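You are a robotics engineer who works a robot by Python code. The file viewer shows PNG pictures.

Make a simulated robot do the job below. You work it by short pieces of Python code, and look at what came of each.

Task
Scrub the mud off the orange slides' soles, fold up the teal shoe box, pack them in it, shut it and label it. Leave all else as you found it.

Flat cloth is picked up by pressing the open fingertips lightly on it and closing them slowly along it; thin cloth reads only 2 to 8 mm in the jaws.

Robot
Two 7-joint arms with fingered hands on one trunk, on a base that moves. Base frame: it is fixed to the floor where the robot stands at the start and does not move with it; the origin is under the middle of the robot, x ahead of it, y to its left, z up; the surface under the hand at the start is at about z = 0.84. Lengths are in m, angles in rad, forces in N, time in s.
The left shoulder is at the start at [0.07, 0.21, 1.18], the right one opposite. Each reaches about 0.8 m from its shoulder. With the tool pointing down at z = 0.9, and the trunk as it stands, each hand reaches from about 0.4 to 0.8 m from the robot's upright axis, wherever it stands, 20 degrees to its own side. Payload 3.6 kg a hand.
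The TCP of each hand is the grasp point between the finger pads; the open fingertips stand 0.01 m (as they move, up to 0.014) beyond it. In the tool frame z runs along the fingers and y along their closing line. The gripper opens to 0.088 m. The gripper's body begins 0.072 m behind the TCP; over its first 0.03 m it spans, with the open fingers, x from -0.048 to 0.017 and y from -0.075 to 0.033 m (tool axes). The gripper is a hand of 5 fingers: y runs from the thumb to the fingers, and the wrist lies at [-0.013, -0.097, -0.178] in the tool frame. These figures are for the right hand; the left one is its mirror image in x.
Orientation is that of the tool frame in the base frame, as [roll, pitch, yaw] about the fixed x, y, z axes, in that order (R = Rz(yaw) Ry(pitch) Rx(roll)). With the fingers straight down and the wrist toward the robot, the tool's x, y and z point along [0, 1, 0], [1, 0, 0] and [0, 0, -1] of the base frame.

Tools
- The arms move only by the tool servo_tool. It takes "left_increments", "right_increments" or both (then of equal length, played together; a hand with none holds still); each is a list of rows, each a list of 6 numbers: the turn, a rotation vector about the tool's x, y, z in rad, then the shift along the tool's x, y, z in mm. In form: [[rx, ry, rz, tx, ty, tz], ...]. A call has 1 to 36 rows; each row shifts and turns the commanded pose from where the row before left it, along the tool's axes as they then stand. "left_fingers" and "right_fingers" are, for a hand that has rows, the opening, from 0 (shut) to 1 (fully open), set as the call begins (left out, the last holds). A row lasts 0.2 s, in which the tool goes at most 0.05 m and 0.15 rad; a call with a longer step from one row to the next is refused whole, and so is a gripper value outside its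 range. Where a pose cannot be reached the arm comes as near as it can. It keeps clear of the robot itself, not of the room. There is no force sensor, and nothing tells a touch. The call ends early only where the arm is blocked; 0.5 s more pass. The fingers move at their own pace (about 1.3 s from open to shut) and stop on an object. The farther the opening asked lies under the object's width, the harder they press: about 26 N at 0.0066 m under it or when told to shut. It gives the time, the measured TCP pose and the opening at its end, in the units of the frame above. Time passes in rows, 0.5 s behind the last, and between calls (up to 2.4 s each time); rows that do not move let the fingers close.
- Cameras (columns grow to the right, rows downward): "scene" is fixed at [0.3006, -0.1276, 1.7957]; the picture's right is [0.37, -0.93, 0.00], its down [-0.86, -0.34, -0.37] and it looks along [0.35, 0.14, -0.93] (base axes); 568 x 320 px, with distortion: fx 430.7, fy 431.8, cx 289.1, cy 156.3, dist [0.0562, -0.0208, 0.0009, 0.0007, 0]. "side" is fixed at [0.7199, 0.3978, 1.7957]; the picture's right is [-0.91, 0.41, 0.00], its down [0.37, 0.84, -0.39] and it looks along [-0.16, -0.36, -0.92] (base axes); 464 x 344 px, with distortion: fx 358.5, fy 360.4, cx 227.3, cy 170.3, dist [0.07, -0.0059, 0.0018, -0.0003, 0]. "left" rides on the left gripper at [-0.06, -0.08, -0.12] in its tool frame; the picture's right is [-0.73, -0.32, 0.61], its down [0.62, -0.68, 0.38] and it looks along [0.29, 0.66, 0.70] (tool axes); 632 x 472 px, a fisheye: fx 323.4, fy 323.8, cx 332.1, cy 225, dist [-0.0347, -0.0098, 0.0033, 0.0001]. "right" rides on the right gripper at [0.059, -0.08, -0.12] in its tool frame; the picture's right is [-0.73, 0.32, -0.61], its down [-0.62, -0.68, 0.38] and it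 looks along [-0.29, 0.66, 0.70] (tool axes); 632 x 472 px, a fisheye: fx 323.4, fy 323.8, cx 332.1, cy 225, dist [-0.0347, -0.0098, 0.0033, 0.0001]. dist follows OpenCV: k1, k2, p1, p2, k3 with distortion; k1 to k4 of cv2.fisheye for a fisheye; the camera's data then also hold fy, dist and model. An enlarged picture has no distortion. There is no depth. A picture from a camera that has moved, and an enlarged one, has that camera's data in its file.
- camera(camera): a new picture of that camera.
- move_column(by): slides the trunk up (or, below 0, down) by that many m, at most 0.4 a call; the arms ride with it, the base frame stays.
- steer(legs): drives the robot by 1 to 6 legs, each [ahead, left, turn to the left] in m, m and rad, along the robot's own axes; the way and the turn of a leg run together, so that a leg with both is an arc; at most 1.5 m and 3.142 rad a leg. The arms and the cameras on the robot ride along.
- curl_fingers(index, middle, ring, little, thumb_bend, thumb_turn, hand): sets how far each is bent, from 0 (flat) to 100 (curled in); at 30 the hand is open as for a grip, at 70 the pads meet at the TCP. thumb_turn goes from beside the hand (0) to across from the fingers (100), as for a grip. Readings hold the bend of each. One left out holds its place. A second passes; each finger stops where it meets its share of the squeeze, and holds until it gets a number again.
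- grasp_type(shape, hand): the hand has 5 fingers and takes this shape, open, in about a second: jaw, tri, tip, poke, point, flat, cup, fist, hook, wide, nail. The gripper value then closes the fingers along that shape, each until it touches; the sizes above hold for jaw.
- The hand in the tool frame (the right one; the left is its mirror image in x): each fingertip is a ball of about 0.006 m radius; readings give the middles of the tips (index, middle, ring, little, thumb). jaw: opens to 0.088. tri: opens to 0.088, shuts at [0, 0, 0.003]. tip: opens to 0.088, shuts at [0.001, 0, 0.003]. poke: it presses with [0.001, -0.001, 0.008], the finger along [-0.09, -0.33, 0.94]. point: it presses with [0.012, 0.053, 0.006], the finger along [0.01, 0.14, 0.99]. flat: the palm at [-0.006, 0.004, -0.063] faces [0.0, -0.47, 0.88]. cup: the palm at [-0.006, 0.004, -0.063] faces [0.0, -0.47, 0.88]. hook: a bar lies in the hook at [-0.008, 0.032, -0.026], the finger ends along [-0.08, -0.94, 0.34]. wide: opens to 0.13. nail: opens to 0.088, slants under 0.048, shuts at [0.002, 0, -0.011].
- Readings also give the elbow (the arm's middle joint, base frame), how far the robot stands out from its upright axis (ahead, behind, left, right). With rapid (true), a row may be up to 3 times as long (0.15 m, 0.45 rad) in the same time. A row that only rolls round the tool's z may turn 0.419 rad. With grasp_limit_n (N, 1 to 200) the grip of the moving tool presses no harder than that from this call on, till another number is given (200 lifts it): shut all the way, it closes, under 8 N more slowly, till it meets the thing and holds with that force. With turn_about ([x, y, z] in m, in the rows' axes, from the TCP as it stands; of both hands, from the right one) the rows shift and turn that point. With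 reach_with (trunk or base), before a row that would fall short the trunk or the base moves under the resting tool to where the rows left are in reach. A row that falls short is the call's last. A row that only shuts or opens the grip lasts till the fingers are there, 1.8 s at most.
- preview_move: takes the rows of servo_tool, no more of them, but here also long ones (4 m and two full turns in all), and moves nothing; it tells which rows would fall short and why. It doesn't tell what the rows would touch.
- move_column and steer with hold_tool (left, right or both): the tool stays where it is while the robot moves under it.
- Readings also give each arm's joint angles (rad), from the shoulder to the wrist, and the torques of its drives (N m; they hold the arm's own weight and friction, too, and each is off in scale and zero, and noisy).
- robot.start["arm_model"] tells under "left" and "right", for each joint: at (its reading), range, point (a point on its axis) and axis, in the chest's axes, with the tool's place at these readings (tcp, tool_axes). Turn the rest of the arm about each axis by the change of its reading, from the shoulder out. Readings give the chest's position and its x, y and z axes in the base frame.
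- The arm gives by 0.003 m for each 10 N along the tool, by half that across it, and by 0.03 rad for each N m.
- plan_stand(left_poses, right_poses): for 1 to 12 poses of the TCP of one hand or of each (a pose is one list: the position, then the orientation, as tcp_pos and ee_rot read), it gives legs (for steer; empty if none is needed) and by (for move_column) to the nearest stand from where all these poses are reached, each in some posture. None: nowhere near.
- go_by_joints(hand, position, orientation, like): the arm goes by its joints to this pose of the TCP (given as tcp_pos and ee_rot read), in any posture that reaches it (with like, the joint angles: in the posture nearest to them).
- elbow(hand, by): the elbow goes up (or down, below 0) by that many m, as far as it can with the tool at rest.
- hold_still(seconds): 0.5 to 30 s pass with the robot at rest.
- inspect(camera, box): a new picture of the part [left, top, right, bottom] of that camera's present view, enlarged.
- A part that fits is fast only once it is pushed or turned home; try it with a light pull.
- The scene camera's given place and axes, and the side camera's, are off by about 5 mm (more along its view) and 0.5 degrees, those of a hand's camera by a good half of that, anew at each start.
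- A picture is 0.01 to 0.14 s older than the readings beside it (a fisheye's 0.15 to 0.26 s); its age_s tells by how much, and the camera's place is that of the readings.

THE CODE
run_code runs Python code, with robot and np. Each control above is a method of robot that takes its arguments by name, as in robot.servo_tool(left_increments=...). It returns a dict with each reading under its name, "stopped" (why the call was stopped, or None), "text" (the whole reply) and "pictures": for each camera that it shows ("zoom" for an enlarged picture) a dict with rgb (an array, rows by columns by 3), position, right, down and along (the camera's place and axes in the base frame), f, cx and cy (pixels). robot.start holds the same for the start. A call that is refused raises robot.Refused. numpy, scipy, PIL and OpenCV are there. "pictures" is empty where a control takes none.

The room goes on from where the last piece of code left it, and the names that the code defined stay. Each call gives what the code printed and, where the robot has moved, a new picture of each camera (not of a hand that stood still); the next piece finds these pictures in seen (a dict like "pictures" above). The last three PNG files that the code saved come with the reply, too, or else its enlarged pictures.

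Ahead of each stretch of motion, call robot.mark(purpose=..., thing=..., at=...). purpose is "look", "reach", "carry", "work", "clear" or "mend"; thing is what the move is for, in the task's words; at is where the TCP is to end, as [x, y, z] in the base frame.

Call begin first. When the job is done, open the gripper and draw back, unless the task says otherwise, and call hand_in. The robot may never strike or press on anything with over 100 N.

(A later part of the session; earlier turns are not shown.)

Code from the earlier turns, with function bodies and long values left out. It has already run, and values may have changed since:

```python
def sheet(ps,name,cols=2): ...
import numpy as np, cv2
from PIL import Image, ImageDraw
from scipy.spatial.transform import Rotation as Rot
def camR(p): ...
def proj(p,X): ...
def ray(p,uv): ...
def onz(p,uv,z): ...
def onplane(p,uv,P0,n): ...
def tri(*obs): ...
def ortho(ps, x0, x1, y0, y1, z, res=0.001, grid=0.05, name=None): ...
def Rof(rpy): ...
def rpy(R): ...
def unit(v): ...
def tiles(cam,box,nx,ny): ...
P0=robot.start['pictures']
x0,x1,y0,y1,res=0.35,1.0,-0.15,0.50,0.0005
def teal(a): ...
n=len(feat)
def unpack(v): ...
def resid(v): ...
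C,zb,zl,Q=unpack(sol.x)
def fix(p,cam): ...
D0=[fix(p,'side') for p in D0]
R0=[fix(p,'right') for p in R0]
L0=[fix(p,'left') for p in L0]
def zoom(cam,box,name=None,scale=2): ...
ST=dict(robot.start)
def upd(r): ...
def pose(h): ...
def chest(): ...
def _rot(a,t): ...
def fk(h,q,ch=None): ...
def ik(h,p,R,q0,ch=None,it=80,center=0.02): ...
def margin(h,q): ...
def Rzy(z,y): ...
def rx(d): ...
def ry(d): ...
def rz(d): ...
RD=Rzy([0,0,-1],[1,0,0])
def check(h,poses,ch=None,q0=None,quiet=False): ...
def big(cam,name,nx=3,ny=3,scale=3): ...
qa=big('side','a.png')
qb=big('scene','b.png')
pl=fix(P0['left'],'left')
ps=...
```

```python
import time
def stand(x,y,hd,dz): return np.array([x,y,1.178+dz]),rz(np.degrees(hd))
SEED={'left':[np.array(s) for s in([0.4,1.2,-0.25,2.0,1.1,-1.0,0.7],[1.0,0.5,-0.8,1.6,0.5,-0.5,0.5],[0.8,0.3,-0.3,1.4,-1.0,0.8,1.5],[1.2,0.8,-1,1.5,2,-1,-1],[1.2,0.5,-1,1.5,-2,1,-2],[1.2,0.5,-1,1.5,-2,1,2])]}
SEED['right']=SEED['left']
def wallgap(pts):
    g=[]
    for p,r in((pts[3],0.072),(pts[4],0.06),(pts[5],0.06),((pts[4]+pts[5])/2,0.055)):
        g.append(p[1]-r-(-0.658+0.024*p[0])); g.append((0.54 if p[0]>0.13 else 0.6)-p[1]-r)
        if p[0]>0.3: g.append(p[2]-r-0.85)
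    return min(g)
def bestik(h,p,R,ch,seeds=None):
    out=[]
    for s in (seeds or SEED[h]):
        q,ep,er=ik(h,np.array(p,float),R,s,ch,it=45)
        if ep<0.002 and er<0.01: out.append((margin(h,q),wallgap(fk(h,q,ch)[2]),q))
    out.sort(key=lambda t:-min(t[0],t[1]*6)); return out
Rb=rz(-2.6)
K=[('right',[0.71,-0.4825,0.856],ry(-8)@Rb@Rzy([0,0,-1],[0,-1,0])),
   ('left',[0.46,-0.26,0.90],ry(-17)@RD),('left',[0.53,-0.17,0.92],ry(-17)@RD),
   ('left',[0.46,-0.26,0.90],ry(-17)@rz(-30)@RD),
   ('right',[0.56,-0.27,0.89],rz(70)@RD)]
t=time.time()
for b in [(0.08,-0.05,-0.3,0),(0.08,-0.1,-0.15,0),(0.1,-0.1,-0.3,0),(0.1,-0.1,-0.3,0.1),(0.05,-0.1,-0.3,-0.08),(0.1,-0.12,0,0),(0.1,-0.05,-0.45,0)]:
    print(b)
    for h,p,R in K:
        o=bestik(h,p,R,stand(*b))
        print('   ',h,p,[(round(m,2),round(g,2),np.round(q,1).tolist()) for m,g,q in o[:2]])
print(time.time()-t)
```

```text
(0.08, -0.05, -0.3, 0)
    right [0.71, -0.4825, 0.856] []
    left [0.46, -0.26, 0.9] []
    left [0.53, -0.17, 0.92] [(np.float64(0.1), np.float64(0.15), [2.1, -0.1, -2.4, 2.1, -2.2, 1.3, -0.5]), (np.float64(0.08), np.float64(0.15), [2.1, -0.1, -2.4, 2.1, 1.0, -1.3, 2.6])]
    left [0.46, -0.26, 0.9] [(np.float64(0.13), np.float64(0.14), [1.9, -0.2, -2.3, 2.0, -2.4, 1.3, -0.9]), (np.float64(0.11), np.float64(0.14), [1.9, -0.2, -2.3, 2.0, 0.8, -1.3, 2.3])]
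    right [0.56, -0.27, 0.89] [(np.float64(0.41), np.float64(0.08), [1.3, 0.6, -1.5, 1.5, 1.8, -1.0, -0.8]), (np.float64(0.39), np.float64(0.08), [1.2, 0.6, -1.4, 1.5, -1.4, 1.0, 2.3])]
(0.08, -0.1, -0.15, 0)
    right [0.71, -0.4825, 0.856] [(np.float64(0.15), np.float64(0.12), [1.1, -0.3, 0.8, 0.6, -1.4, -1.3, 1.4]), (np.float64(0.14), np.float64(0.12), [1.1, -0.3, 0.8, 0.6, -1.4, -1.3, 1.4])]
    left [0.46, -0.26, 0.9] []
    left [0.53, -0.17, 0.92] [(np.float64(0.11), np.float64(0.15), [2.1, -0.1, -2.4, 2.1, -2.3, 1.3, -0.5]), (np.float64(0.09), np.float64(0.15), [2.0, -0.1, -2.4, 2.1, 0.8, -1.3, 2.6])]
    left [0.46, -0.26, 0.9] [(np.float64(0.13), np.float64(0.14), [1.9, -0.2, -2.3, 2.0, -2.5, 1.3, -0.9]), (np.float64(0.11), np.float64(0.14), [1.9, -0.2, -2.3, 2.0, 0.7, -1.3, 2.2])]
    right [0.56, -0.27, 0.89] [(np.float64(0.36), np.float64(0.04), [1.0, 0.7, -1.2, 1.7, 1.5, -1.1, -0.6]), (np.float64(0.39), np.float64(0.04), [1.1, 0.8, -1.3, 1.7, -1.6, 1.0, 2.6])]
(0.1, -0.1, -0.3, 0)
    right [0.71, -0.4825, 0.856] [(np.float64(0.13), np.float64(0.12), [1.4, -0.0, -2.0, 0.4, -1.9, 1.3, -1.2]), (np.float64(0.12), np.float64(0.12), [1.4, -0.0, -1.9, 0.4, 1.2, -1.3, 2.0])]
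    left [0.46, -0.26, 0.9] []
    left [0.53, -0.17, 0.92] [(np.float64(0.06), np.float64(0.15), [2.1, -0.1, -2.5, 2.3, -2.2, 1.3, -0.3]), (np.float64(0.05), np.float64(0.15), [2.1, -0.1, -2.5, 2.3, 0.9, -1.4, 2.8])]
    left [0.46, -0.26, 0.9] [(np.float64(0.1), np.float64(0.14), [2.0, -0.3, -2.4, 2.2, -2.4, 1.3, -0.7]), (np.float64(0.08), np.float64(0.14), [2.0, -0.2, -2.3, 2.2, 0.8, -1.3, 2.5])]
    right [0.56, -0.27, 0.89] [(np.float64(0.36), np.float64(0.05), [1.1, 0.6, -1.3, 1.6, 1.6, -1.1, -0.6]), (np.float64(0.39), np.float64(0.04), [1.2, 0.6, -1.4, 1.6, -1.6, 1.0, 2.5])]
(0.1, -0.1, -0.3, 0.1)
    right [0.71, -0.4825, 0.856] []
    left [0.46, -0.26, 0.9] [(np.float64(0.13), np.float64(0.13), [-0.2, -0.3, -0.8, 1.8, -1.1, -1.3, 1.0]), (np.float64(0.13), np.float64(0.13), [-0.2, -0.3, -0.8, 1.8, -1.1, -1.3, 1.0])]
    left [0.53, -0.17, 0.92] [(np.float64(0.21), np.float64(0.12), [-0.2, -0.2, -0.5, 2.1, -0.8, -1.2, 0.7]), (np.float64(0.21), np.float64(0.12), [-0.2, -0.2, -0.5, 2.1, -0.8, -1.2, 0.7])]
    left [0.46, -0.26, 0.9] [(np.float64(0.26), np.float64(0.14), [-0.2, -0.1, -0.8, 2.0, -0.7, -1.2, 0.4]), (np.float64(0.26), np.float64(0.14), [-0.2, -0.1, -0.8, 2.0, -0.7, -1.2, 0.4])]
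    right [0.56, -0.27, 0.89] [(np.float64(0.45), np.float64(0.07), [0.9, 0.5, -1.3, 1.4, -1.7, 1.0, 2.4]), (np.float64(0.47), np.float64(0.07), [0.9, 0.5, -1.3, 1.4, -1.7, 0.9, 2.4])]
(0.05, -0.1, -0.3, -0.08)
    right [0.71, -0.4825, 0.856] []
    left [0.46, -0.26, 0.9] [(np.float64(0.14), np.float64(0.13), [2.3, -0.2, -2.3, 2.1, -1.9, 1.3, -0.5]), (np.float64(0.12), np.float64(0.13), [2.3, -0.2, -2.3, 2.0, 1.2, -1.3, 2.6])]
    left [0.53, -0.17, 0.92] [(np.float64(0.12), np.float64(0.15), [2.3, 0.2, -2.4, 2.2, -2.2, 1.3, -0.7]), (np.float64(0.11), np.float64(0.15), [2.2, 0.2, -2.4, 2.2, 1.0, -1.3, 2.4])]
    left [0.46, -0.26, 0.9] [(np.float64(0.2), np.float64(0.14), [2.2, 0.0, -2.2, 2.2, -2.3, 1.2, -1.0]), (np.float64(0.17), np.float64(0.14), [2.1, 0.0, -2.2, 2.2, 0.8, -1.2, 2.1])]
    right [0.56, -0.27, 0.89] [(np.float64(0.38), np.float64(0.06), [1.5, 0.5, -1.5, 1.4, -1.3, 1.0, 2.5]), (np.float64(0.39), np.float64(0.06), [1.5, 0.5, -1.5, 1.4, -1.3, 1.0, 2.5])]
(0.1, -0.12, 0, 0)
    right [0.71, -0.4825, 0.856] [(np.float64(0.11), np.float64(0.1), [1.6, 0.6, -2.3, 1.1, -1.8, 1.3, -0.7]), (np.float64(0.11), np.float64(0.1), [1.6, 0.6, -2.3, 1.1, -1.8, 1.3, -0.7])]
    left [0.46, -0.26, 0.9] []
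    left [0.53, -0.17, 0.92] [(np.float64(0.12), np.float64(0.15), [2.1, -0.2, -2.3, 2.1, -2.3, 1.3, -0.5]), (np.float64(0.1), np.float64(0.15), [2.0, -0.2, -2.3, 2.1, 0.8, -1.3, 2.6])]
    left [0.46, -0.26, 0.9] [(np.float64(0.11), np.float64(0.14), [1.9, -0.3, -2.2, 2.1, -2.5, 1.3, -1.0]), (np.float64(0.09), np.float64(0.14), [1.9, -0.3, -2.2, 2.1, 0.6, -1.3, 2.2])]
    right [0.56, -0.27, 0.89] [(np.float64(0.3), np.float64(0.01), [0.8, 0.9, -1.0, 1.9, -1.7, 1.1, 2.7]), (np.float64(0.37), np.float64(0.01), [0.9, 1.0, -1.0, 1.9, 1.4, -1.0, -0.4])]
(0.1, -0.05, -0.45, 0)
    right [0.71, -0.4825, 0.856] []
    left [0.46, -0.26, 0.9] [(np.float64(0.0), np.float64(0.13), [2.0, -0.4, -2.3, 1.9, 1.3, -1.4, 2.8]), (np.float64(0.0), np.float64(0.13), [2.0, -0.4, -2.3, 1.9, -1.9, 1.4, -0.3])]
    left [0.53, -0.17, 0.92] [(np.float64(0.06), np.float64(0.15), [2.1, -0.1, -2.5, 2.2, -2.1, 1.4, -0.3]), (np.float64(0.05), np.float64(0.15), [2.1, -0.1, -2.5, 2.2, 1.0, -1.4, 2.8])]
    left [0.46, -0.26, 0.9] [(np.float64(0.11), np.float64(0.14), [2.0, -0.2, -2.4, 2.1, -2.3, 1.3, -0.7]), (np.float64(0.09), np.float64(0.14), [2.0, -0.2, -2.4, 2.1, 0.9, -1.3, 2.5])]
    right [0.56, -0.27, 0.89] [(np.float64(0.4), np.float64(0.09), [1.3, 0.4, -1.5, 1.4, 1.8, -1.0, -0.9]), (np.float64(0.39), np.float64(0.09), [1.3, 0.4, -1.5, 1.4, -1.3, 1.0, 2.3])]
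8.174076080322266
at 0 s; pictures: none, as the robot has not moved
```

```python
K=[('left',[0.68,-0.484,0.856],Rb@Rzy([0,0,-1],[0,-1,0])),
   ('right',[0.46,-0.28,0.90],ry(-17)@RD),('right',[0.53,-0.19,0.92],ry(-17)@RD),
   ('left',[0.56,-0.27,0.89],rz(-70)@RD),('left',[0.56,-0.18,0.89],rz(-70)@RD)]
for b in [(0.08,-0.15,-0.5,0),(0.05,-0.2,-0.5,0),(0.05,-0.2,-0.6,0.05),(0.1,-0.2,-0.4,0.05),(0.05,-0.15,-0.7,0.05),(0.08,-0.2,-0.55,0.1)]:
    print(b)
    for h,p,R in K:
        o=bestik(h,p,R,stand(*b))
        print('   ',h,p,['%.2f %.2f %s'%(m,g,np.round(q,1).tolist()) for m,g,q in o[:2]])
r=robot.plan_stand(left_poses=[list(p)+list(rpy(R)) for h,p,R in K if h=='left'],right_poses=[list(p)+list(rpy(R)) for h,p,R in K if h=='right']); print(r['text'])
```

```text
(0.08, -0.15, -0.5, 0)
    left [0.68, -0.484, 0.856] []
    right [0.46, -0.28, 0.9] ['0.10 0.13 [-0.1, -0.2, -0.7, 2.2, -0.3, -1.3, 0.0]', '0.10 0.02 [1.6, 0.2, -2.1, 2.2, 0.3, -1.3, 1.9]']
    right [0.53, -0.19, 0.92] ['0.22 0.14 [1.8, -0.2, -2.1, 1.9, -2.6, 1.2, -1.1]', '0.16 0.11 [1.6, -0.1, -2.0, 1.9, 0.5, -1.3, 1.9]']
    left [0.56, -0.27, 0.89] ['0.48 0.16 [1.1, 0.9, -1.4, 2.0, 1.0, -0.9, 0.4]', '0.44 0.16 [1.4, 0.9, -1.7, 2.0, -2.1, 0.8, -2.6]']
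    left [0.56, -0.18, 0.89] ['0.34 0.16 [1.0, 1.2, -1.3, 2.2, 1.1, -0.8, 0.3]', '0.34 0.16 [0.8, 1.2, -1.1, 2.2, 1.1, -0.9, 0.2]']
(0.05, -0.2, -0.5, 0)
    left [0.68, -0.484, 0.856] []
    right [0.46, -0.28, 0.9] ['0.16 0.07 [1.8, -0.1, -2.3, 2.1, -2.7, 1.2, -0.9]', '0.12 0.03 [1.6, 0.0, -2.1, 2.1, 0.4, -1.3, 2.0]']
    right [0.53, -0.19, 0.92] ['0.15 0.11 [1.5, -0.2, -1.9, 1.6, 0.5, -1.3, 1.7]', '0.15 0.11 [1.5, -0.2, -1.9, 1.6, 0.5, -1.3, 1.7]']
    left [0.56, -0.27, 0.89] ['0.50 0.16 [1.1, 1.1, -1.3, 2.0, 1.1, -0.8, 0.3]', '0.50 0.16 [0.9, 1.1, -1.2, 2.0, 1.1, -0.9, 0.2]']
    left [0.56, -0.18, 0.89] ['0.42 0.16 [0.9, 1.4, -1.3, 2.1, 1.3, -0.7, 0.0]', '0.42 0.16 [0.8, 1.4, -1.1, 2.1, 1.3, -0.8, 0.0]']
(0.05, -0.2, -0.6, 0.05)
    left [0.68, -0.484, 0.856] []
    right [0.46, -0.28, 0.9] ['0.18 0.13 [0.3, -0.0, -1.1, 1.9, -0.2, -1.2, 0.6]', '0.17 0.12 [0.4, 0.0, -1.2, 1.9, -0.2, -1.2, 0.7]']
    right [0.53, -0.19, 0.92] ['0.14 0.13 [0.9, -0.3, -1.5, 1.5, 0.0, -1.3, 1.2]', '0.14 0.14 [0.8, -0.3, -1.5, 1.5, -0.1, -1.3, 1.0]']
    left [0.56, -0.27, 0.89] ['0.51 0.16 [0.9, 1.2, -1.3, 2.0, 1.0, -0.7, 0.3]', '0.51 0.16 [0.7, 1.2, -1.1, 2.0, 1.0, -0.8, 0.2]']
    left [0.56, -0.18, 0.89] ['0.44 0.16 [0.7, 1.5, -1.3, 2.1, 1.2, -0.5, 0.1]', '0.44 0.16 [0.6, 1.5, -1.1, 2.1, 1.2, -0.5, 0.1]']
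(0.1, -0.2, -0.4, 0.05)
    left [0.68, -0.484, 0.856] []
    right [0.46, -0.28, 0.9] ['0.22 0.13 [-0.2, -0.0, -0.8, 2.2, -0.4, -1.2, 0.3]', '0.22 0.13 [-0.1, -0.0, -0.8, 2.2, -0.4, -1.2, 0.3]']
    right [0.53, -0.19, 0.92] ['0.14 0.11 [0.1, -0.2, -1.0, 1.8, -0.5, -1.3, 0.5]', '0.14 0.11 [0.1, -0.2, -1.0, 1.8, -0.5, -1.3, 0.5]']
    left [0.56, -0.27, 0.89] ['0.48 0.16 [1.0, 0.9, -1.4, 2.0, 0.9, -0.8, 0.4]', '0.48 0.16 [0.8, 0.9, -1.2, 2.0, 0.9, -0.9, 0.3]']
    left [0.56, -0.18, 0.89] ['0.38 0.16 [0.8, 1.2, -1.3, 2.1, 1.0, -0.7, 0.2]', '0.38 0.16 [0.7, 1.2, -1.2, 2.1, 1.0, -0.7, 0.1]']
(0.05, -0.15, -0.7, 0.05)
    left [0.68, -0.484, 0.856] []
    right [0.46, -0.28, 0.9] ['0.24 0.13 [0.5, 0.1, -1.2, 1.9, -0.0, -1.2, 0.7]', '0.24 0.12 [0.5, 0.1, -1.3, 1.9, -0.0, -1.2, 0.7]']
    right [0.53, -0.19, 0.92] ['0.18 0.14 [0.8, -0.2, -1.5, 1.5, 0.1, -1.2, 1.0]', '0.18 0.14 [0.8, -0.2, -1.5, 1.5, 0.0, -1.2, 1.0]']
    left [0.56, -0.27, 0.89] ['0.51 0.16 [0.9, 1.2, -1.3, 2.0, 0.9, -0.7, 0.4]', '0.51 0.16 [0.7, 1.2, -1.0, 2.0, 0.9, -0.8, 0.4]']
    left [0.56, -0.18, 0.89] ['0.41 0.16 [0.7, 1.5, -1.3, 2.1, 1.0, -0.5, 0.3]', '0.41 0.16 [0.5, 1.5, -1.0, 2.1, 1.0, -0.6, 0.3]']
(0.08, -0.2, -0.55, 0.1)
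    left [0.68, -0.484, 0.856] []
    right [0.46, -0.28, 0.9] ['0.30 0.13 [0.2, 0.1, -1.1, 1.9, -0.3, -1.1, 0.7]', '0.29 0.12 [0.2, 0.1, -1.1, 1.9, -0.3, -1.1, 0.7]']
    right [0.53, -0.19, 0.92] ['0.21 0.13 [0.5, -0.2, -1.3, 1.5, -0.3, -1.2, 0.9]', '0.21 0.13 [0.4, -0.2, -1.3, 1.5, -0.3, -1.2, 0.9]']
    left [0.56, -0.27, 0.89] ['0.54 0.16 [0.8, 1.1, -1.3, 2.0, 0.8, -0.7, 0.4]', '0.54 0.16 [0.6, 1.0, -1.1, 2.0, 0.8, -0.7, 0.3]']
    left [0.56, -0.18, 0.89] ['0.47 0.16 [0.6, 1.3, -1.3, 2.0, 0.9, -0.5, 0.2]', '0.47 0.16 [0.5, 1.3, -1.1, 2.0, 1.0, -0.5, 0.2]']
legs: [[0.075, -0.225, 0.0], [0.0, 0.0, -0.524]]
by: -0.1
at 0 s; pictures: scene, side
```

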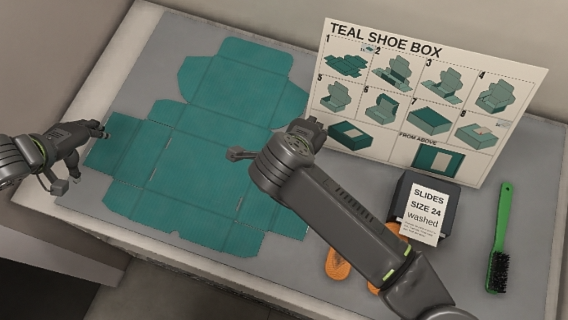

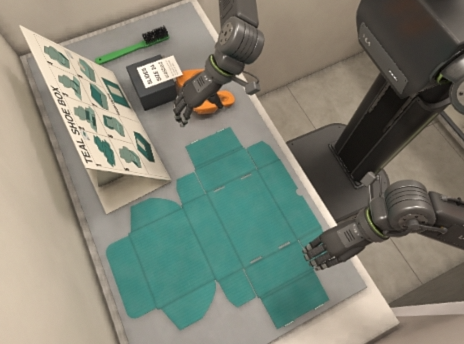

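```python
lib3=r'''
from scipy.interpolate import PchipInterpolator
from scipy.spatial.transform import Slerp
CMD={h:pose(h) for h in('left','right')}
def ang(Ra,Rb): return np.linalg.norm(Rot.from_matrix(Ra.T@Rb).as_rotvec())
def sample(paths,v=0.035,w=0.11,start=None,ease=True,smooth=True):
    # paths: {hand:[(p,R),...]} of equal length; v may be a list per segment
    W={h:[(start or CMD)[h]]+[(np.asarray(p,float),R) for p,R in ps] for h,ps in paths.items()}
    n=len(next(iter(W.values())))-1; vs=v if hasattr(v,'__len__') else [v]*n
    T=[0]
    for i in range(n):
        T.append(T[-1]+max(0.3,*[max(np.linalg.norm(ws[i+1][0]-ws[i][0])/vs[i],ang(ws[i][1],ws[i+1][1])/w) for ws in W.values()]))
    T=np.array(T)
    for extra in range(200):
        N=int(np.ceil(T[-1]-1e-6))+(1 if ease and T[-1]>2 else 0)+extra
        st=np.ones(N)
        if ease and N>3: st[0]=0.55; st[-1]=0.45
        t=np.minimum(np.cumsum(st)/st.sum()*T[-1],T[-1]); out={}; ok=True
        for h,ws in W.items():
            P=np.array([a for a,b in ws])
            Pp=PchipInterpolator(T,P)(t) if (smooth and n>1) else np.stack([np.interp(t,T,P[:,k]) for k in range(3)],1)
            Rr=Slerp(T,Rot.from_matrix([b for a,b in ws]))(t).as_matrix()
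            out[h]=list(zip(Pp,Rr)); pv=ws[0]
            for c in out[h]:
                if np.linalg.norm(c[0]-pv[0])>0.049 or ang(pv[1],c[1])>0.147: ok=False
                pv=c
        if ok: return out
def torows(start,ps):
    rows=[]; p0,R0_=start
    for p,R in ps:
        rows.append([float(a) for a in np.r_[Rot.from_matrix(R0_.T@R).as_rotvec(),R0_.T@(p-p0)*1000]]); p0,R0_=p,R
    return rows
def sync(*hs):
    for h in hs or('left','right'): CMD[h]=pose(h)
def report(*hs):
    for h in hs or('left','right'):
        p,R=pose(h); q=np.array(ST[h+'_joint angles'])
        print(h,'tcp',p,'off mm',np.round((p-CMD[h][0])*1e3,1),'rot',np.round(Rot.from_matrix(R@CMD[h][1].T).as_rotvec(),3),'open',ST[h+'_opening'],'q',np.round(q,2),'elbow',ST[h+'_elbow'],'gap %.2f'%wallgap(fk(h,q)[2]))
LOG=[]
def play(S,lf=None,rf=None,pre=0,post=0,quiet=False,**kw):
    S={h:[CMD[h]]*pre+list(ps)+[ps[-1]]*post for h,ps in S.items()}
    N=len(next(iter(S.values()))); nc=int(np.ceil(N/36)); L=int(np.ceil(N/nc))
    for a in range(0,N,L):
        args=dict(kw)
        for h,ps in S.items():
            args[h+'_increments']=torows(CMD[h],ps[a:a+L])
        if a==0:
            if lf is not None: args['left_fingers']=lf
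            if rf is not None: args['right_fingers']=rf
        r=upd(robot.servo_tool(**args)); LOG.append({k:v for k,v in r.items() if k!='pictures'})
        for h,ps in S.items(): CMD[h]=ps[a:a+L][-1]
        if r['stopped']:
            print(r['text'][:600]); report(*S); sync(*S); raise RuntimeError('stopped')
    if not quiet: report(*S)
    return r
def move(L=None,R=None,v=0.035,w=0.11,ease=True,smooth=True,**kw):
    paths={h:x for h,x in(('left',L),('right',R)) if x is not None}
    return play(sample(paths,v,w,ease=ease,smooth=smooth),**kw)
def preview(L=None,R=None,v=0.035,w=0.11):
    paths={h:x for h,x in(('left',L),('right',R)) if x is not None}
    S=sample(paths,v,w); N=len(next(iter(S.values()))); k=int(np.ceil(N/36))
    r=robot.preview_move(**{h+'_increments':torows(CMD[h],ps[::-1][::k][::-1]) for h,ps in S.items()})
    print(N,'rows;',' | '.join(l for l in r['text'].split('\n') if 'fingertips at' not in l)); return r
def sim(h,ps,ch=None,q0=None,start=None,show=4):
    S=sample({h:ps},start={h:start} if start else None)[h]
    q=np.array(ST[h+'_joint angles']) if q0 is None else q0; worst=[0,0,9,9]
    for i,(p,R) in enumerate(S):
        q,ep,er=ik(h,p,R,q,ch,it=14,center=0.02); g=wallgap(fk(h,q,ch)[2])
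        worst=[max(worst[0],ep),max(worst[1],er),min(worst[2],margin(h,q)),min(worst[3],g)]
        if show and (i%show==show-1 or i==len(S)-1): print('  ',h,np.round(p,3),'e %.3f %.2f m %.2f g %.2f'%(ep,er,margin(h,q),g),np.round(q,2))
    print(h,'worst err %.3f %.2f margin %.2f gap %.2f'%tuple(worst)); return q
def tips(h):
    p,R=pose(h); return p+np.array(ST[h+'_fingertips'])@R.T
def cam(name): return fix(robot.camera(camera=name)['pictures'][name],name)
def look(name,X,half=0.05):
    p=cam(name); X=np.asarray(X,float); uv=proj(p,X); d=np.linalg.norm(X-p['position']); hp=half/d*p['f']
    h,w=p['rgb'].shape[:2]; a=1.0 if name in('left','right') else h/w
    hx=hp/np.sqrt(a); hy=hp*np.sqrt(a)
    return zoom(name,[max(0,uv[0]-hx),max(0,uv[1]-hy),min(w,uv[0]+hx),min(h,uv[1]+hy)])
def mark_pts(p,X,col=(255,255,0),r=None):
    q=dict(p); im=p['rgb'].copy()
    for x in np.atleast_2d(X):
        u=proj(p,x)
        if np.abs(u).max()>1e4: continue
        cv2.drawMarker(im,(int(round(u[0])),int(round(u[1]))),col,cv2.MARKER_CROSS,7,1)
        if r: cv2.circle(im,(int(round(u[0])),int(round(u[1]))),int(r/((x-p['position'])@p['along'])*p['f']),col,1)
    q['rgb']=im; return q
'''
open('lib3.py','w').write(lib3); exec(lib3)
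Rpick=ry(-9)@Rb@Rzy([0,0,-1],[0,-1,0]); ppick=np.array([0.675,-0.4842,0.861])
for b in [(0.09,-0.11,0,0),(0.08,-0.11,-0.12,0),(0.11,-0.10,-0.12,0.04)]:
    print('base',b); ch=stand(*b); Rz_=ch[1]
    st={h:(Rz_@pose(h)[0]+np.array([b[0],b[1],b[3]]),Rz_@pose(h)[1]) for h in('left','right')}
    q=sim('right',[([0.66,-0.44,1.02],Rpick),(ppick+[0,0,0.06],Rpick),(ppick,Rpick)],ch,start=st['right'],show=0); print(q)
    ch2=stand(b[0],b[1],b[2],0.12)
    RhR=Rz_@Rzy([0,1,0],[1,0,0]); RhL=Rz_@Rzy([0,-1,0],[1,0,0]); ph=np.array([0.56,-0.15,1.17])
    q=sim('right',[(ph,RhR)],ch2,q0=q,start=(ppick+[0,0,0.12],Rpick),show=0); print(q)
    st['left']=(st['left'][0]+[0,0,0.12-b[3]],st['left'][1])
    q=sim('left',[(ph+[0,0.06,-0.09],RhL),(ph+[0,0,-0.09],RhL)],ch2,start=st['left'],show=0); print(q)
    Rs=ry(-17)@rz(-35)@RD
    q=sim('left',[([0.53,-0.17,0.95],Rs),([0.45,-0.17,0.90],Rs),([0.53,-0.27,0.92],Rs),([0.45,-0.27,0.90],Rs)],ch2,q0=q,start=(ph+[0,0,-0.09],RhL),show=0); print(q)
```

```text
base (0.09, -0.11, 0, 0)
right worst err 0.000 0.00 margin 0.00 gap 0.08
[ 1.6974  0.6509 -2.303   1.3266 -1.8947  1.3103 -0.6584]
right worst err 0.000 0.00 margin 0.12 gap -0.02
[ 0.4874  0.8941 -0.7882  2.1452 -2.2532  0.1719 -1.4806]
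left worst err 0.000 0.00 margin 0.20 gap 0.07
[ 0.2165  0.4415 -0.6504  1.9229  1.1629 -0.2907  0.9259]
left worst err 0.000 0.00 margin 0.19 gap 0.10
[ 0.2355 -0.0044 -1.2259  1.7475 -0.4333 -1.2011  0.6471]
base (0.08, -0.11, -0.12, 0)
right worst err 0.000 0.00 margin 0.04 gap 0.11
[ 1.6296  0.4218 -2.2581  1.0979 -1.8345  1.2891 -0.7727]
right worst err 0.000 0.00 margin 0.12 gap -0.01
[ 0.4502  0.6107 -0.7146  2.0879 -2.3531  0.367  -1.5514]
left worst err 0.000 0.00 margin 0.22 gap 0.08
[ 0.2161  0.5903 -0.593   1.9105  1.6348 -0.2861  0.5728]
left worst err 0.000 0.00 margin 0.17 gap 0.10
[ 0.188   0.0494 -1.1134  1.8055 -0.4614 -1.2141  0.6399]
base (0.11, -0.1, -0.12, 0.04)
right worst err 0.000 0.00 margin 0.05 gap 0.09
[ 1.5614  0.5017 -2.236   1.2056 -1.9485  1.2707 -0.6744]
right worst err 0.000 0.00 margin 0.10 gap -0.01
[ 0.3264  0.6393 -0.628   2.1986 -2.3461  0.4009 -1.5871]
left worst err 0.000 0.00 margin 0.22 gap 0.07
[ 0.2424  0.6865 -0.7463  2.005   1.3687 -0.1276  0.8746]
left worst err 0.000 0.00 margin 0.11 gap 0.09
[ 0.0318 -0.0297 -1.0649  1.8199 -0.5882 -1.1806  0.5523]
at 0 s; pictures: none, as the robot has not moved
```

```python
robot.mark(purpose='reach',thing='brush',at=ppick.tolist())
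r=upd(robot.steer(legs=[[0.088,-0.10,-0.1]])); print(r['robot x, y, heading']); sync(); report()
path=[([0.665,-0.43,1.01],Rpick),(ppick+[0,0,0.055],Rpick)]
preview(R=path)
```

```text
[0.0842, -0.1039, -0.103]
left tcp [0.5728 0.1885 1.0207] off mm [0. 0. 0.] rot [0. 0. 0.] open 0.0874 q [ 0.41  1.39 -0.25  2.21  1.12 -1.3   0.71] elbow [0.2537, 0.3923, 1.1371] gap 0.08
right tcp [ 0.6679 -0.1933  1.0756] off mm [0. 0. 0.] rot [0. 0. 0.] open 0.0877 q [ 1.74  0.4  -1.56  1.6  -2.02  1.41 -1.91] elbow [0.4096, -0.4442, 1.2298] gap 0.13
18 rows; every row is in reach
at 2 s; pictures: scene, right, left, side
```

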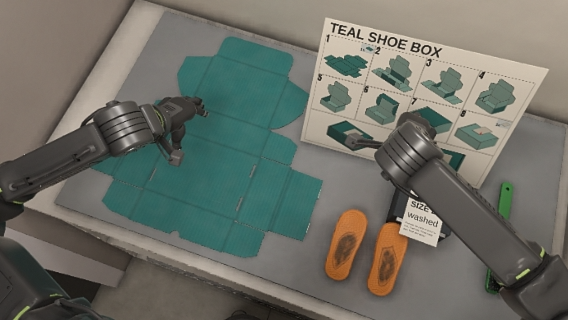

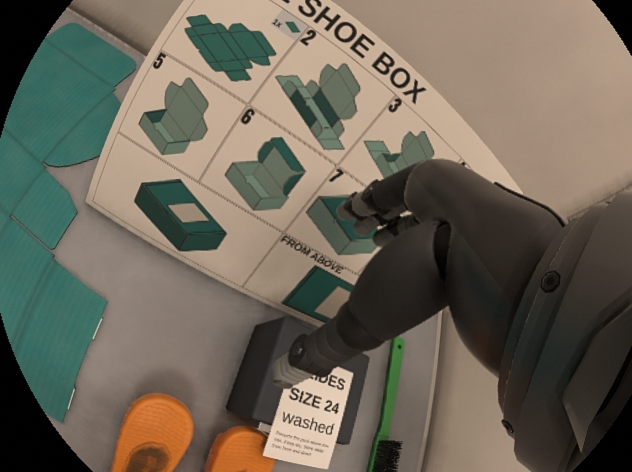

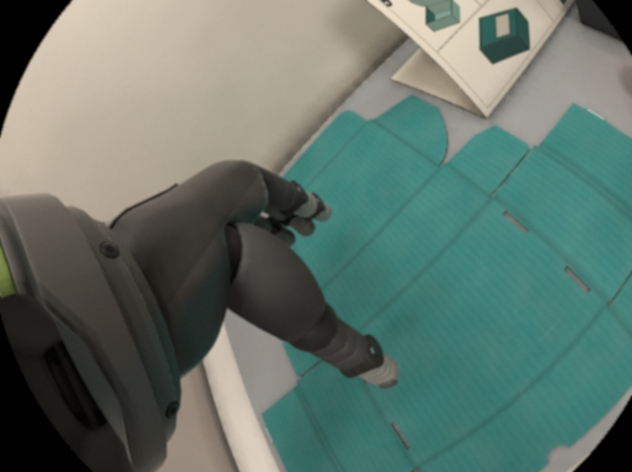

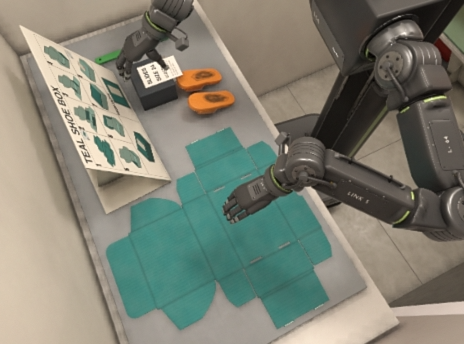

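```python
SL0=[look('scene',[0.515,-0.225,0.875],0.09),look('side',[0.515,-0.225,0.875],0.10)]
def up(p,s=2):
    q=dict(p); q['rgb']=cv2.resize(p['rgb'],None,fx=s,fy=s,interpolation=cv2.INTER_CUBIC); q['f']=p['f']*s; q['cx']=(p['cx']+.5)*s-.5; q['cy']=(p['cy']+.5)*s-.5
    if 'fy' in p: q['fy']=p['fy']*s
    return q
U=[up(p,1.6) for p in SL0]; sheet(U,'a.png')
ps=[]
for h in('left','right'):
    for c in('scene','side'):
        ps.append(mark_pts(up(look(c,pose(h)[0],0.07),1.5),tips(h),r=0.006))
sheet(ps,'b.png')
ps=[mark_pts(look(h,tips(h)[i],0.025),tips(h),r=0.006) for h in('left','right') for i in (1,4)]
sheet(ps,'c.png'); print([u['rgb'].shape for u in U])
```

```text
[(510, 909, 3), (557, 742, 3)]
at 2 s; pictures: a.png, b.png, c.png
```

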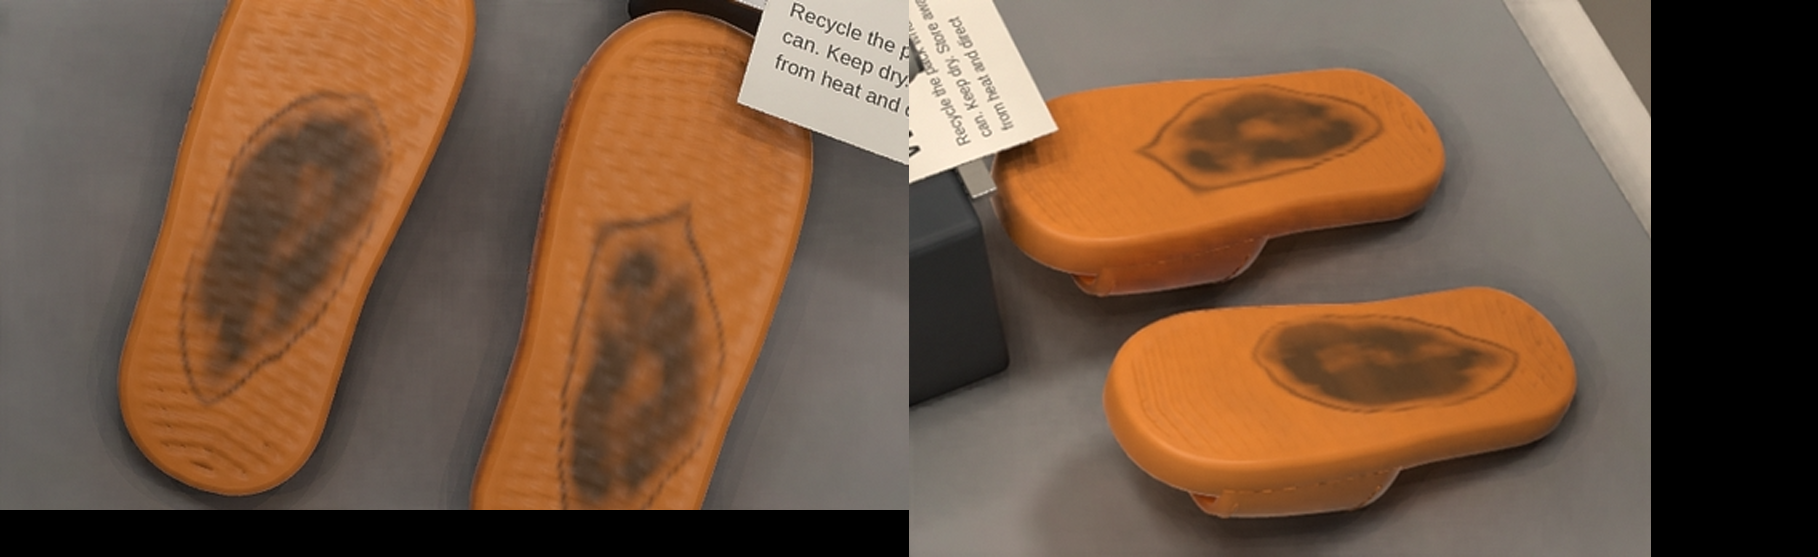

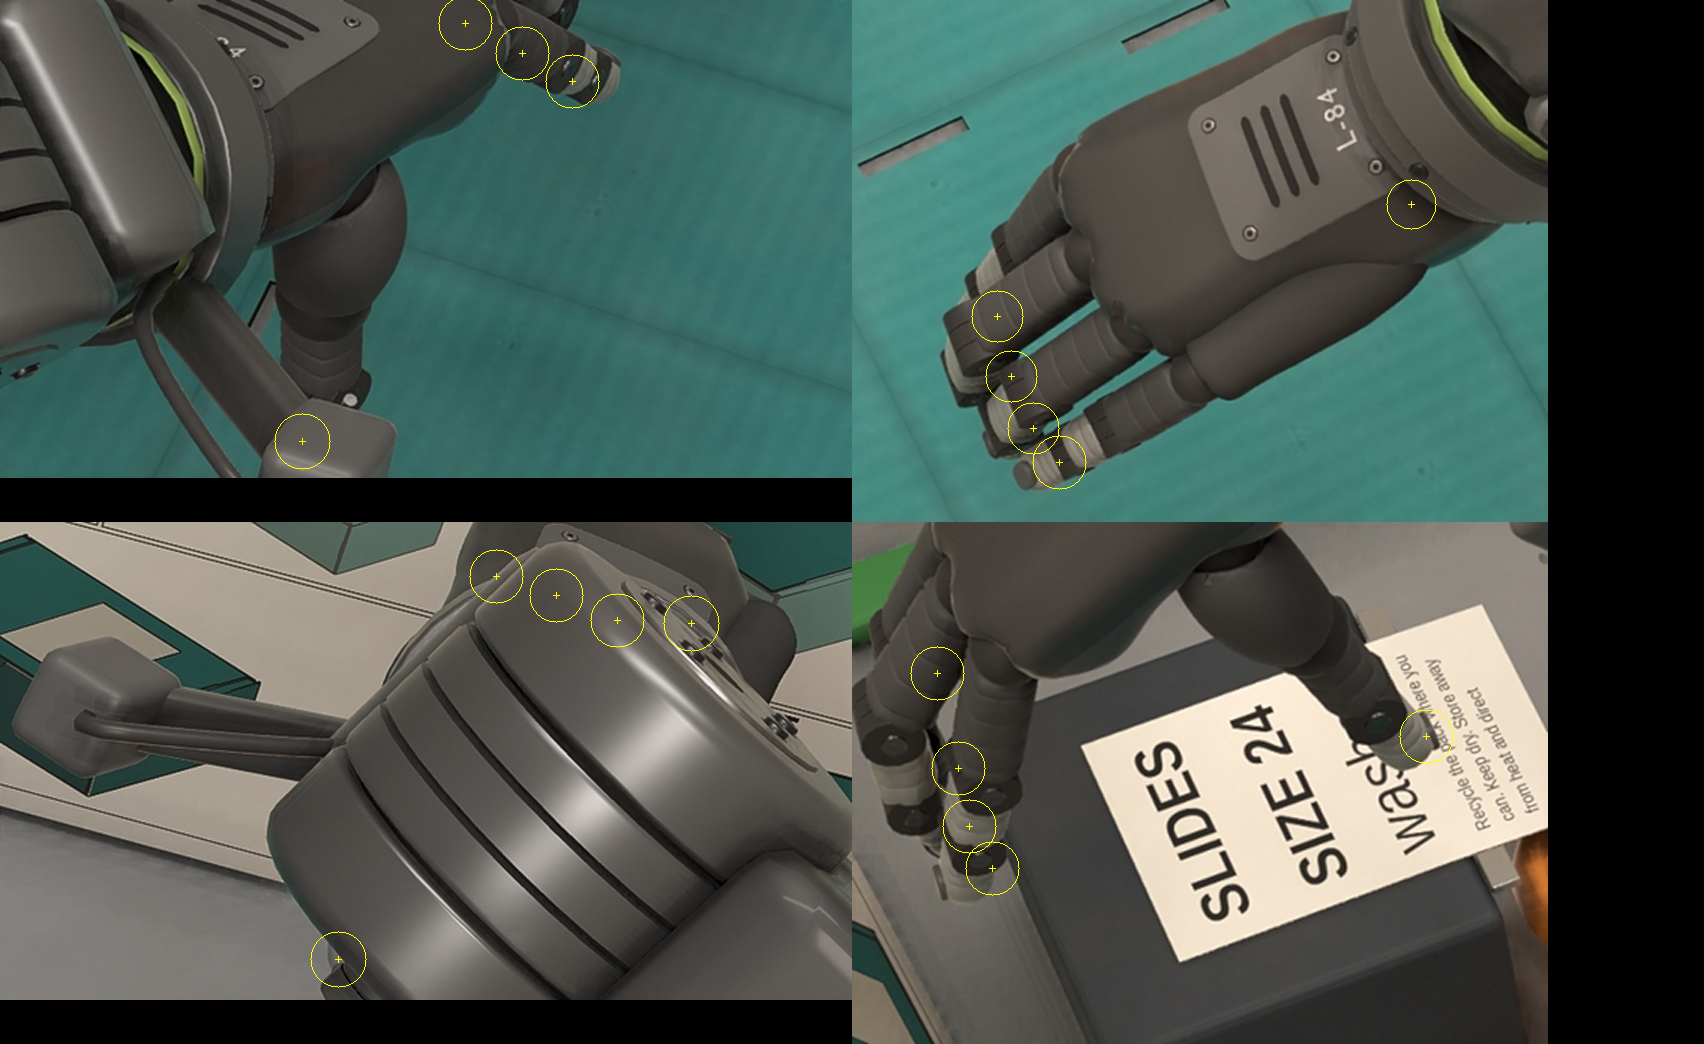

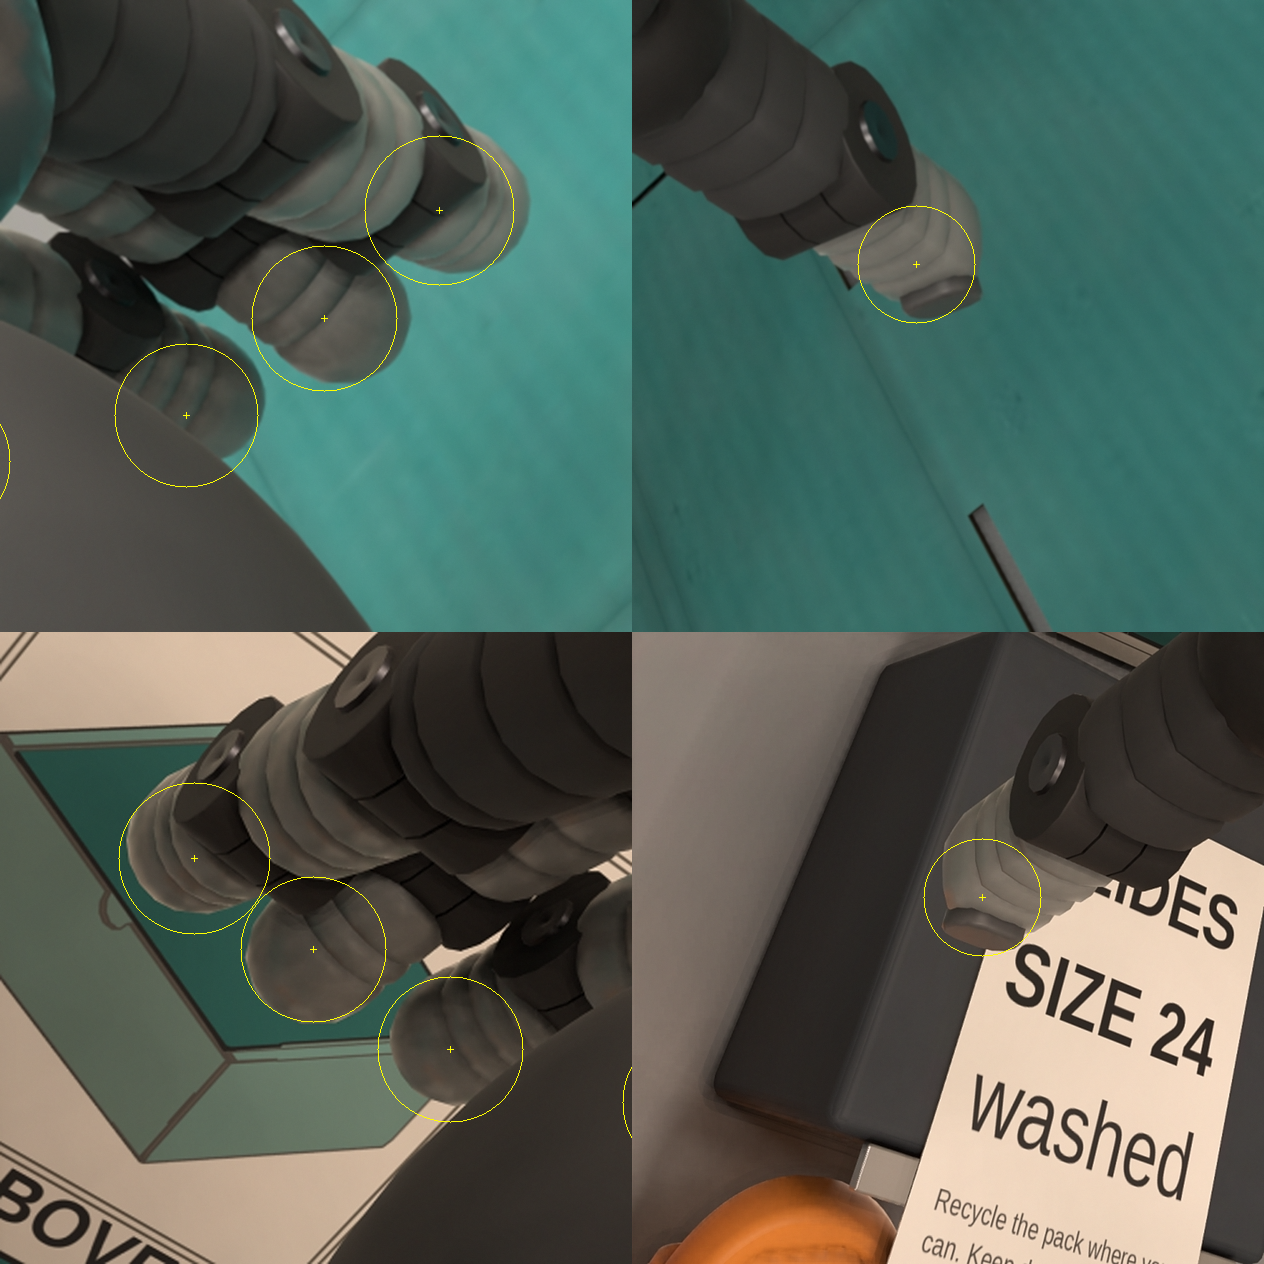

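```python
ZB=0.8485
TREF=teal(ortho(D0,x0,x1,y0,y1,ZB,res=res,grid=0))
def featoff(ps,idx=None,m=30,thr=0.9):
    o=ortho(ps,x0,x1,y0,y1,ZB,res=res,grid=0); Tn=teal(o); out=[]
    for i,(fx,fy) in enumerate(Q[:n]):
        if idx is not None and i not in idx: continue
        r_=int((x1-fx)/res); c_=int((y1-fy)/res); h=42
        t=TREF[r_-h:r_+h,c_-h:c_+h]; W=Tn[r_-h-m:r_+h+m,c_-h-m:c_+h+m]
        M=cv2.matchTemplate(W,t,cv2.TM_SQDIFF_NORMED); mn,_,(u,v),_=cv2.minMaxLoc(M)
        w=W[v:v+2*h,u:u+2*h]
        if w.std()<0.02: continue
        cc=np.corrcoef(w.ravel(),t.ravel())[0,1]
        if cc>thr and 0<u<2*m and 0<v<2*m: out.append((i,x1-r_*res,y1-c_*res,-(v-m)*res,-(u-m)*res,cc))
    return np.array(out)
L1=tiles('left',[0,0,632,472],4,4); R1=tiles('right',[0,0,632,472],4,4)
FO={}
for nm,ps in(('left',L1),('right',R1),('left0',L0),('right0',R0)):
    f=featoff(ps); FO[nm]=f; print(nm); print(np.round(f*[1,1,1,1e3,1e3,1],2))
```

```text
left
[[ 1.    0.51  0.29  2.5  -0.5   0.99]
 [ 2.    0.6   0.07  1.5  -1.    0.99]
 [ 3.    0.52  0.07  2.   -0.5   0.99]
 [ 4.    0.4   0.17  2.   -0.5   1.  ]
 [ 5.    0.62  0.45  3.    0.5   1.  ]
 [ 6.    0.47  0.45  2.5   1.    1.  ]
 [ 7.    0.64 -0.09  2.   -0.5   1.  ]
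 [10.    0.84  0.02  2.5  -1.    1.  ]
 [12.    0.93  0.1   3.   -1.    1.  ]
 [14.    0.72  0.08  2.   -0.5   1.  ]
 [16.    0.87  0.09  2.5  -1.    1.  ]
 [18.    0.7   0.01  2.   -1.    1.  ]
 [20.    0.63  0.37  3.    0.    0.99]
 [21.    0.64 -0.    2.   -0.5   0.99]]
right
[[ 7.    0.64 -0.09  1.5  -1.5   1.  ]
 [ 8.    0.49 -0.09  2.   -1.5   1.  ]
 [11.    0.92  0.29  1.5  -2.5   1.  ]
 [12.    0.93  0.1   0.   -2.    1.  ]
 [14.    0.72  0.08  1.5  -2.5   0.99]
 [15.    0.86  0.3   1.5  -2.5   1.  ]
 [16.    0.87  0.09  0.5  -2.5   0.99]
 [18.    0.7   0.01  1.5  -2.    1.  ]
 [21.    0.64 -0.    1.5  -2.    1.  ]]
left0
[[ 0.    0.59  0.29  0.    0.    1.  ]
 [ 1.    0.51  0.29  0.    0.    0.99]
 [ 2.    0.6   0.07 -0.5   0.    0.97]
 [ 3.    0.52  0.07  0.    0.    0.98]
 [ 4.    0.4   0.17  0.    0.    1.  ]
 [ 5.    0.62  0.45  0.   -1.    0.99]
 [ 7.    0.64 -0.09  0.    0.    1.  ]
 [ 8.    0.49 -0.09 14.5   0.    0.91]
 [ 9.    0.83  0.36  0.    0.    1.  ]
 [10.    0.84  0.02  0.    0.5   0.99]
 [11.    0.92  0.29  0.    0.    0.98]
 [12.    0.93  0.1  -0.5   0.    1.  ]
 [13.    0.71  0.29  0.    0.    1.  ]
 [14.    0.72  0.08  0.   -1.    0.98]
 [15.    0.86  0.3  -0.5   0.    1.  ]
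 [16.    0.87  0.09 -0.5   0.5   1.  ]
 [17.    0.69  0.37  0.    0.    1.  ]
 [18.    0.7   0.01  0.5   0.    1.  ]
 [20.    0.63  0.37  0.    0.    0.99]
 [21.    0.64 -0.    0.    0.    0.99]
 [22.    0.48 -0.01  0.   -0.5   1.  ]]
right0
[[ 0.    0.59  0.29  0.    0.5   0.99]
 [ 2.    0.6   0.07 -0.5   0.    0.98]
 [ 3.    0.52  0.07  0.    0.    0.98]
 [ 7.    0.64 -0.09  0.    0.    1.  ]
 [ 8.    0.49 -0.09  0.    0.    1.  ]
 [ 9.    0.83  0.36  0.    0.    1.  ]
 [10.    0.84  0.02  0.5   0.5   1.  ]
 [11.    0.92  0.29 -0.5   0.    0.99]
 [12.    0.93  0.1   0.    0.5   1.  ]
 [13.    0.71  0.29  0.   -0.5   0.99]
 [14.    0.72  0.08  0.    0.5   0.99]
 [15.    0.86  0.3  -0.5  -0.5   0.99]
 [16.    0.87  0.09  0.    0.    1.  ]
 [17.    0.69  0.37  0.    0.    1.  ]
 [18.    0.7   0.01  0.5   0.5   1.  ]
 [19.    0.42 -0.    0.    0.5   1.  ]
 [20.    0.63  0.37  0.   -0.5   0.97]
 [21.    0.64 -0.    0.    0.    1.  ]
 [22.    0.48 -0.01  0.    0.    0.99]]
at 2 s; pictures: 181_zoom.png, 182_zoom.png, 183_zoom.png
```

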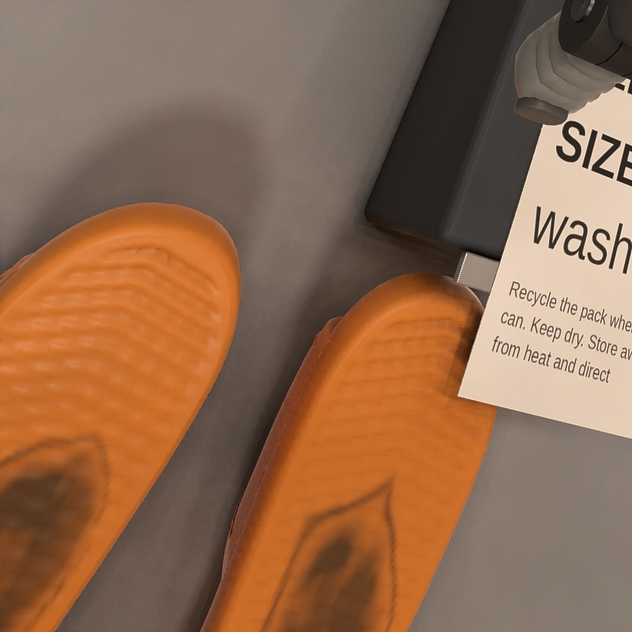

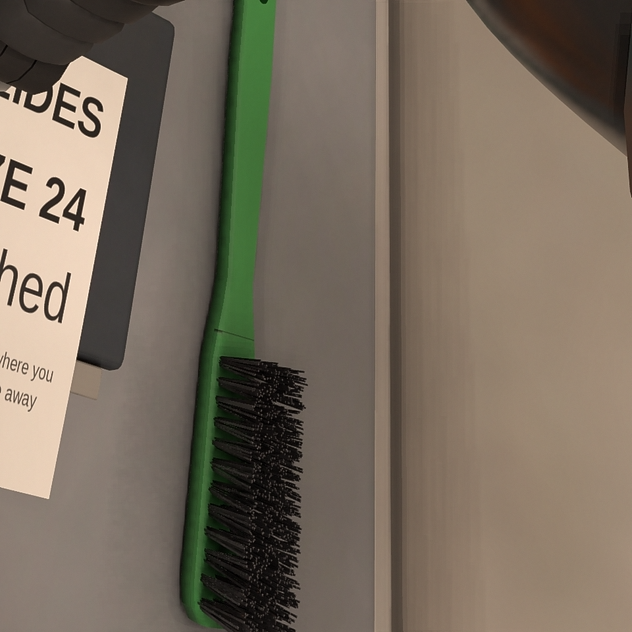

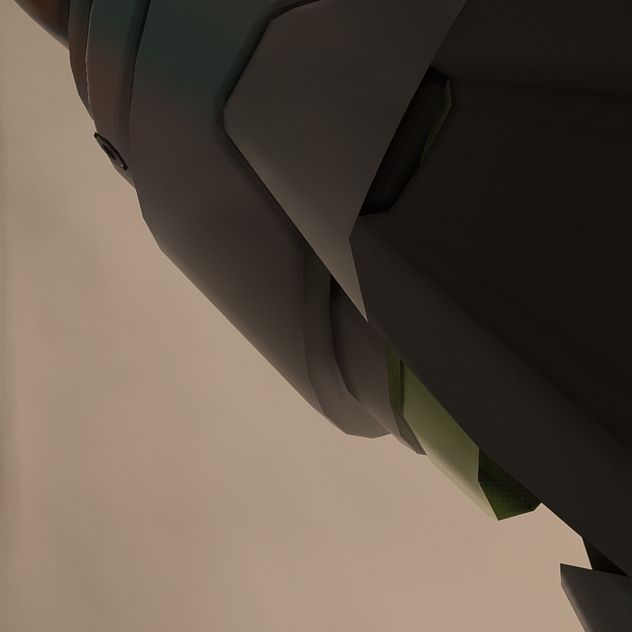

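```python
U_sl=U
pts=[((208,402),(1518-909,358)),((689,205),(1137-909,151)),((601,229),(1193-909,189))]
for a,b in pts: print(tri((U[0],a),(U[1],b)))
HS=[dict(ST=dict(ST),scene=tiles('scene',[0,0,568,320],4,4),side=tiles('side',[0,0,464,344],4,4),left=L1,right=R1)]
move(R=path,rf=0.6)
print(ST['right_fingertips'],ST['chest position'])
ps=[mark_pts(look('right',[0.675,-0.4842,0.859],0.07),[[0.774,-0.4793,0.859],[0.675,-0.4842,0.859],[0.626,-0.4863,0.859]]),mark_pts(look('right',[0.74,-0.48,0.859],0.06),[[0.774,-0.4793,0.859],[0.675,-0.4842,0.859]])]
for c in('scene','side'): ps.append(mark_pts(look(c,pose('right')[0],0.07),tips('right'),r=0.006))
sheet(ps,'a.png')
```

```text
(array([ 0.4588, -0.1779,  0.8663]), array([0.0008, 0.0008]))
(array([ 0.5428, -0.2708,  0.9001]), array([0.0002, 0.0002]))
(array([ 0.5309, -0.2536,  0.8955]), array([0.0007, 0.0007]))
right tcp [ 0.6754 -0.4848  0.9176] off mm [ 0.4 -0.6  1.6] rot [-0.001 -0.002  0.003] open 0.0534 q [ 1.87  0.46 -2.46  1.28 -1.68  1.25 -0.75] elbow [0.3956, -0.4661, 1.2429] gap 0.11
[[0.0055, 0.0313, 0.0037], [-0.0095, 0.0323, 0.0025], [-0.0229, 0.0334, -0.0001], [-0.0346, 0.0358, -0.0113], [0.0004, -0.0333, 0.0024]] [0.0862, -0.102, 1.1811]
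at 7 s; pictures: scene, right, side, a.png
```

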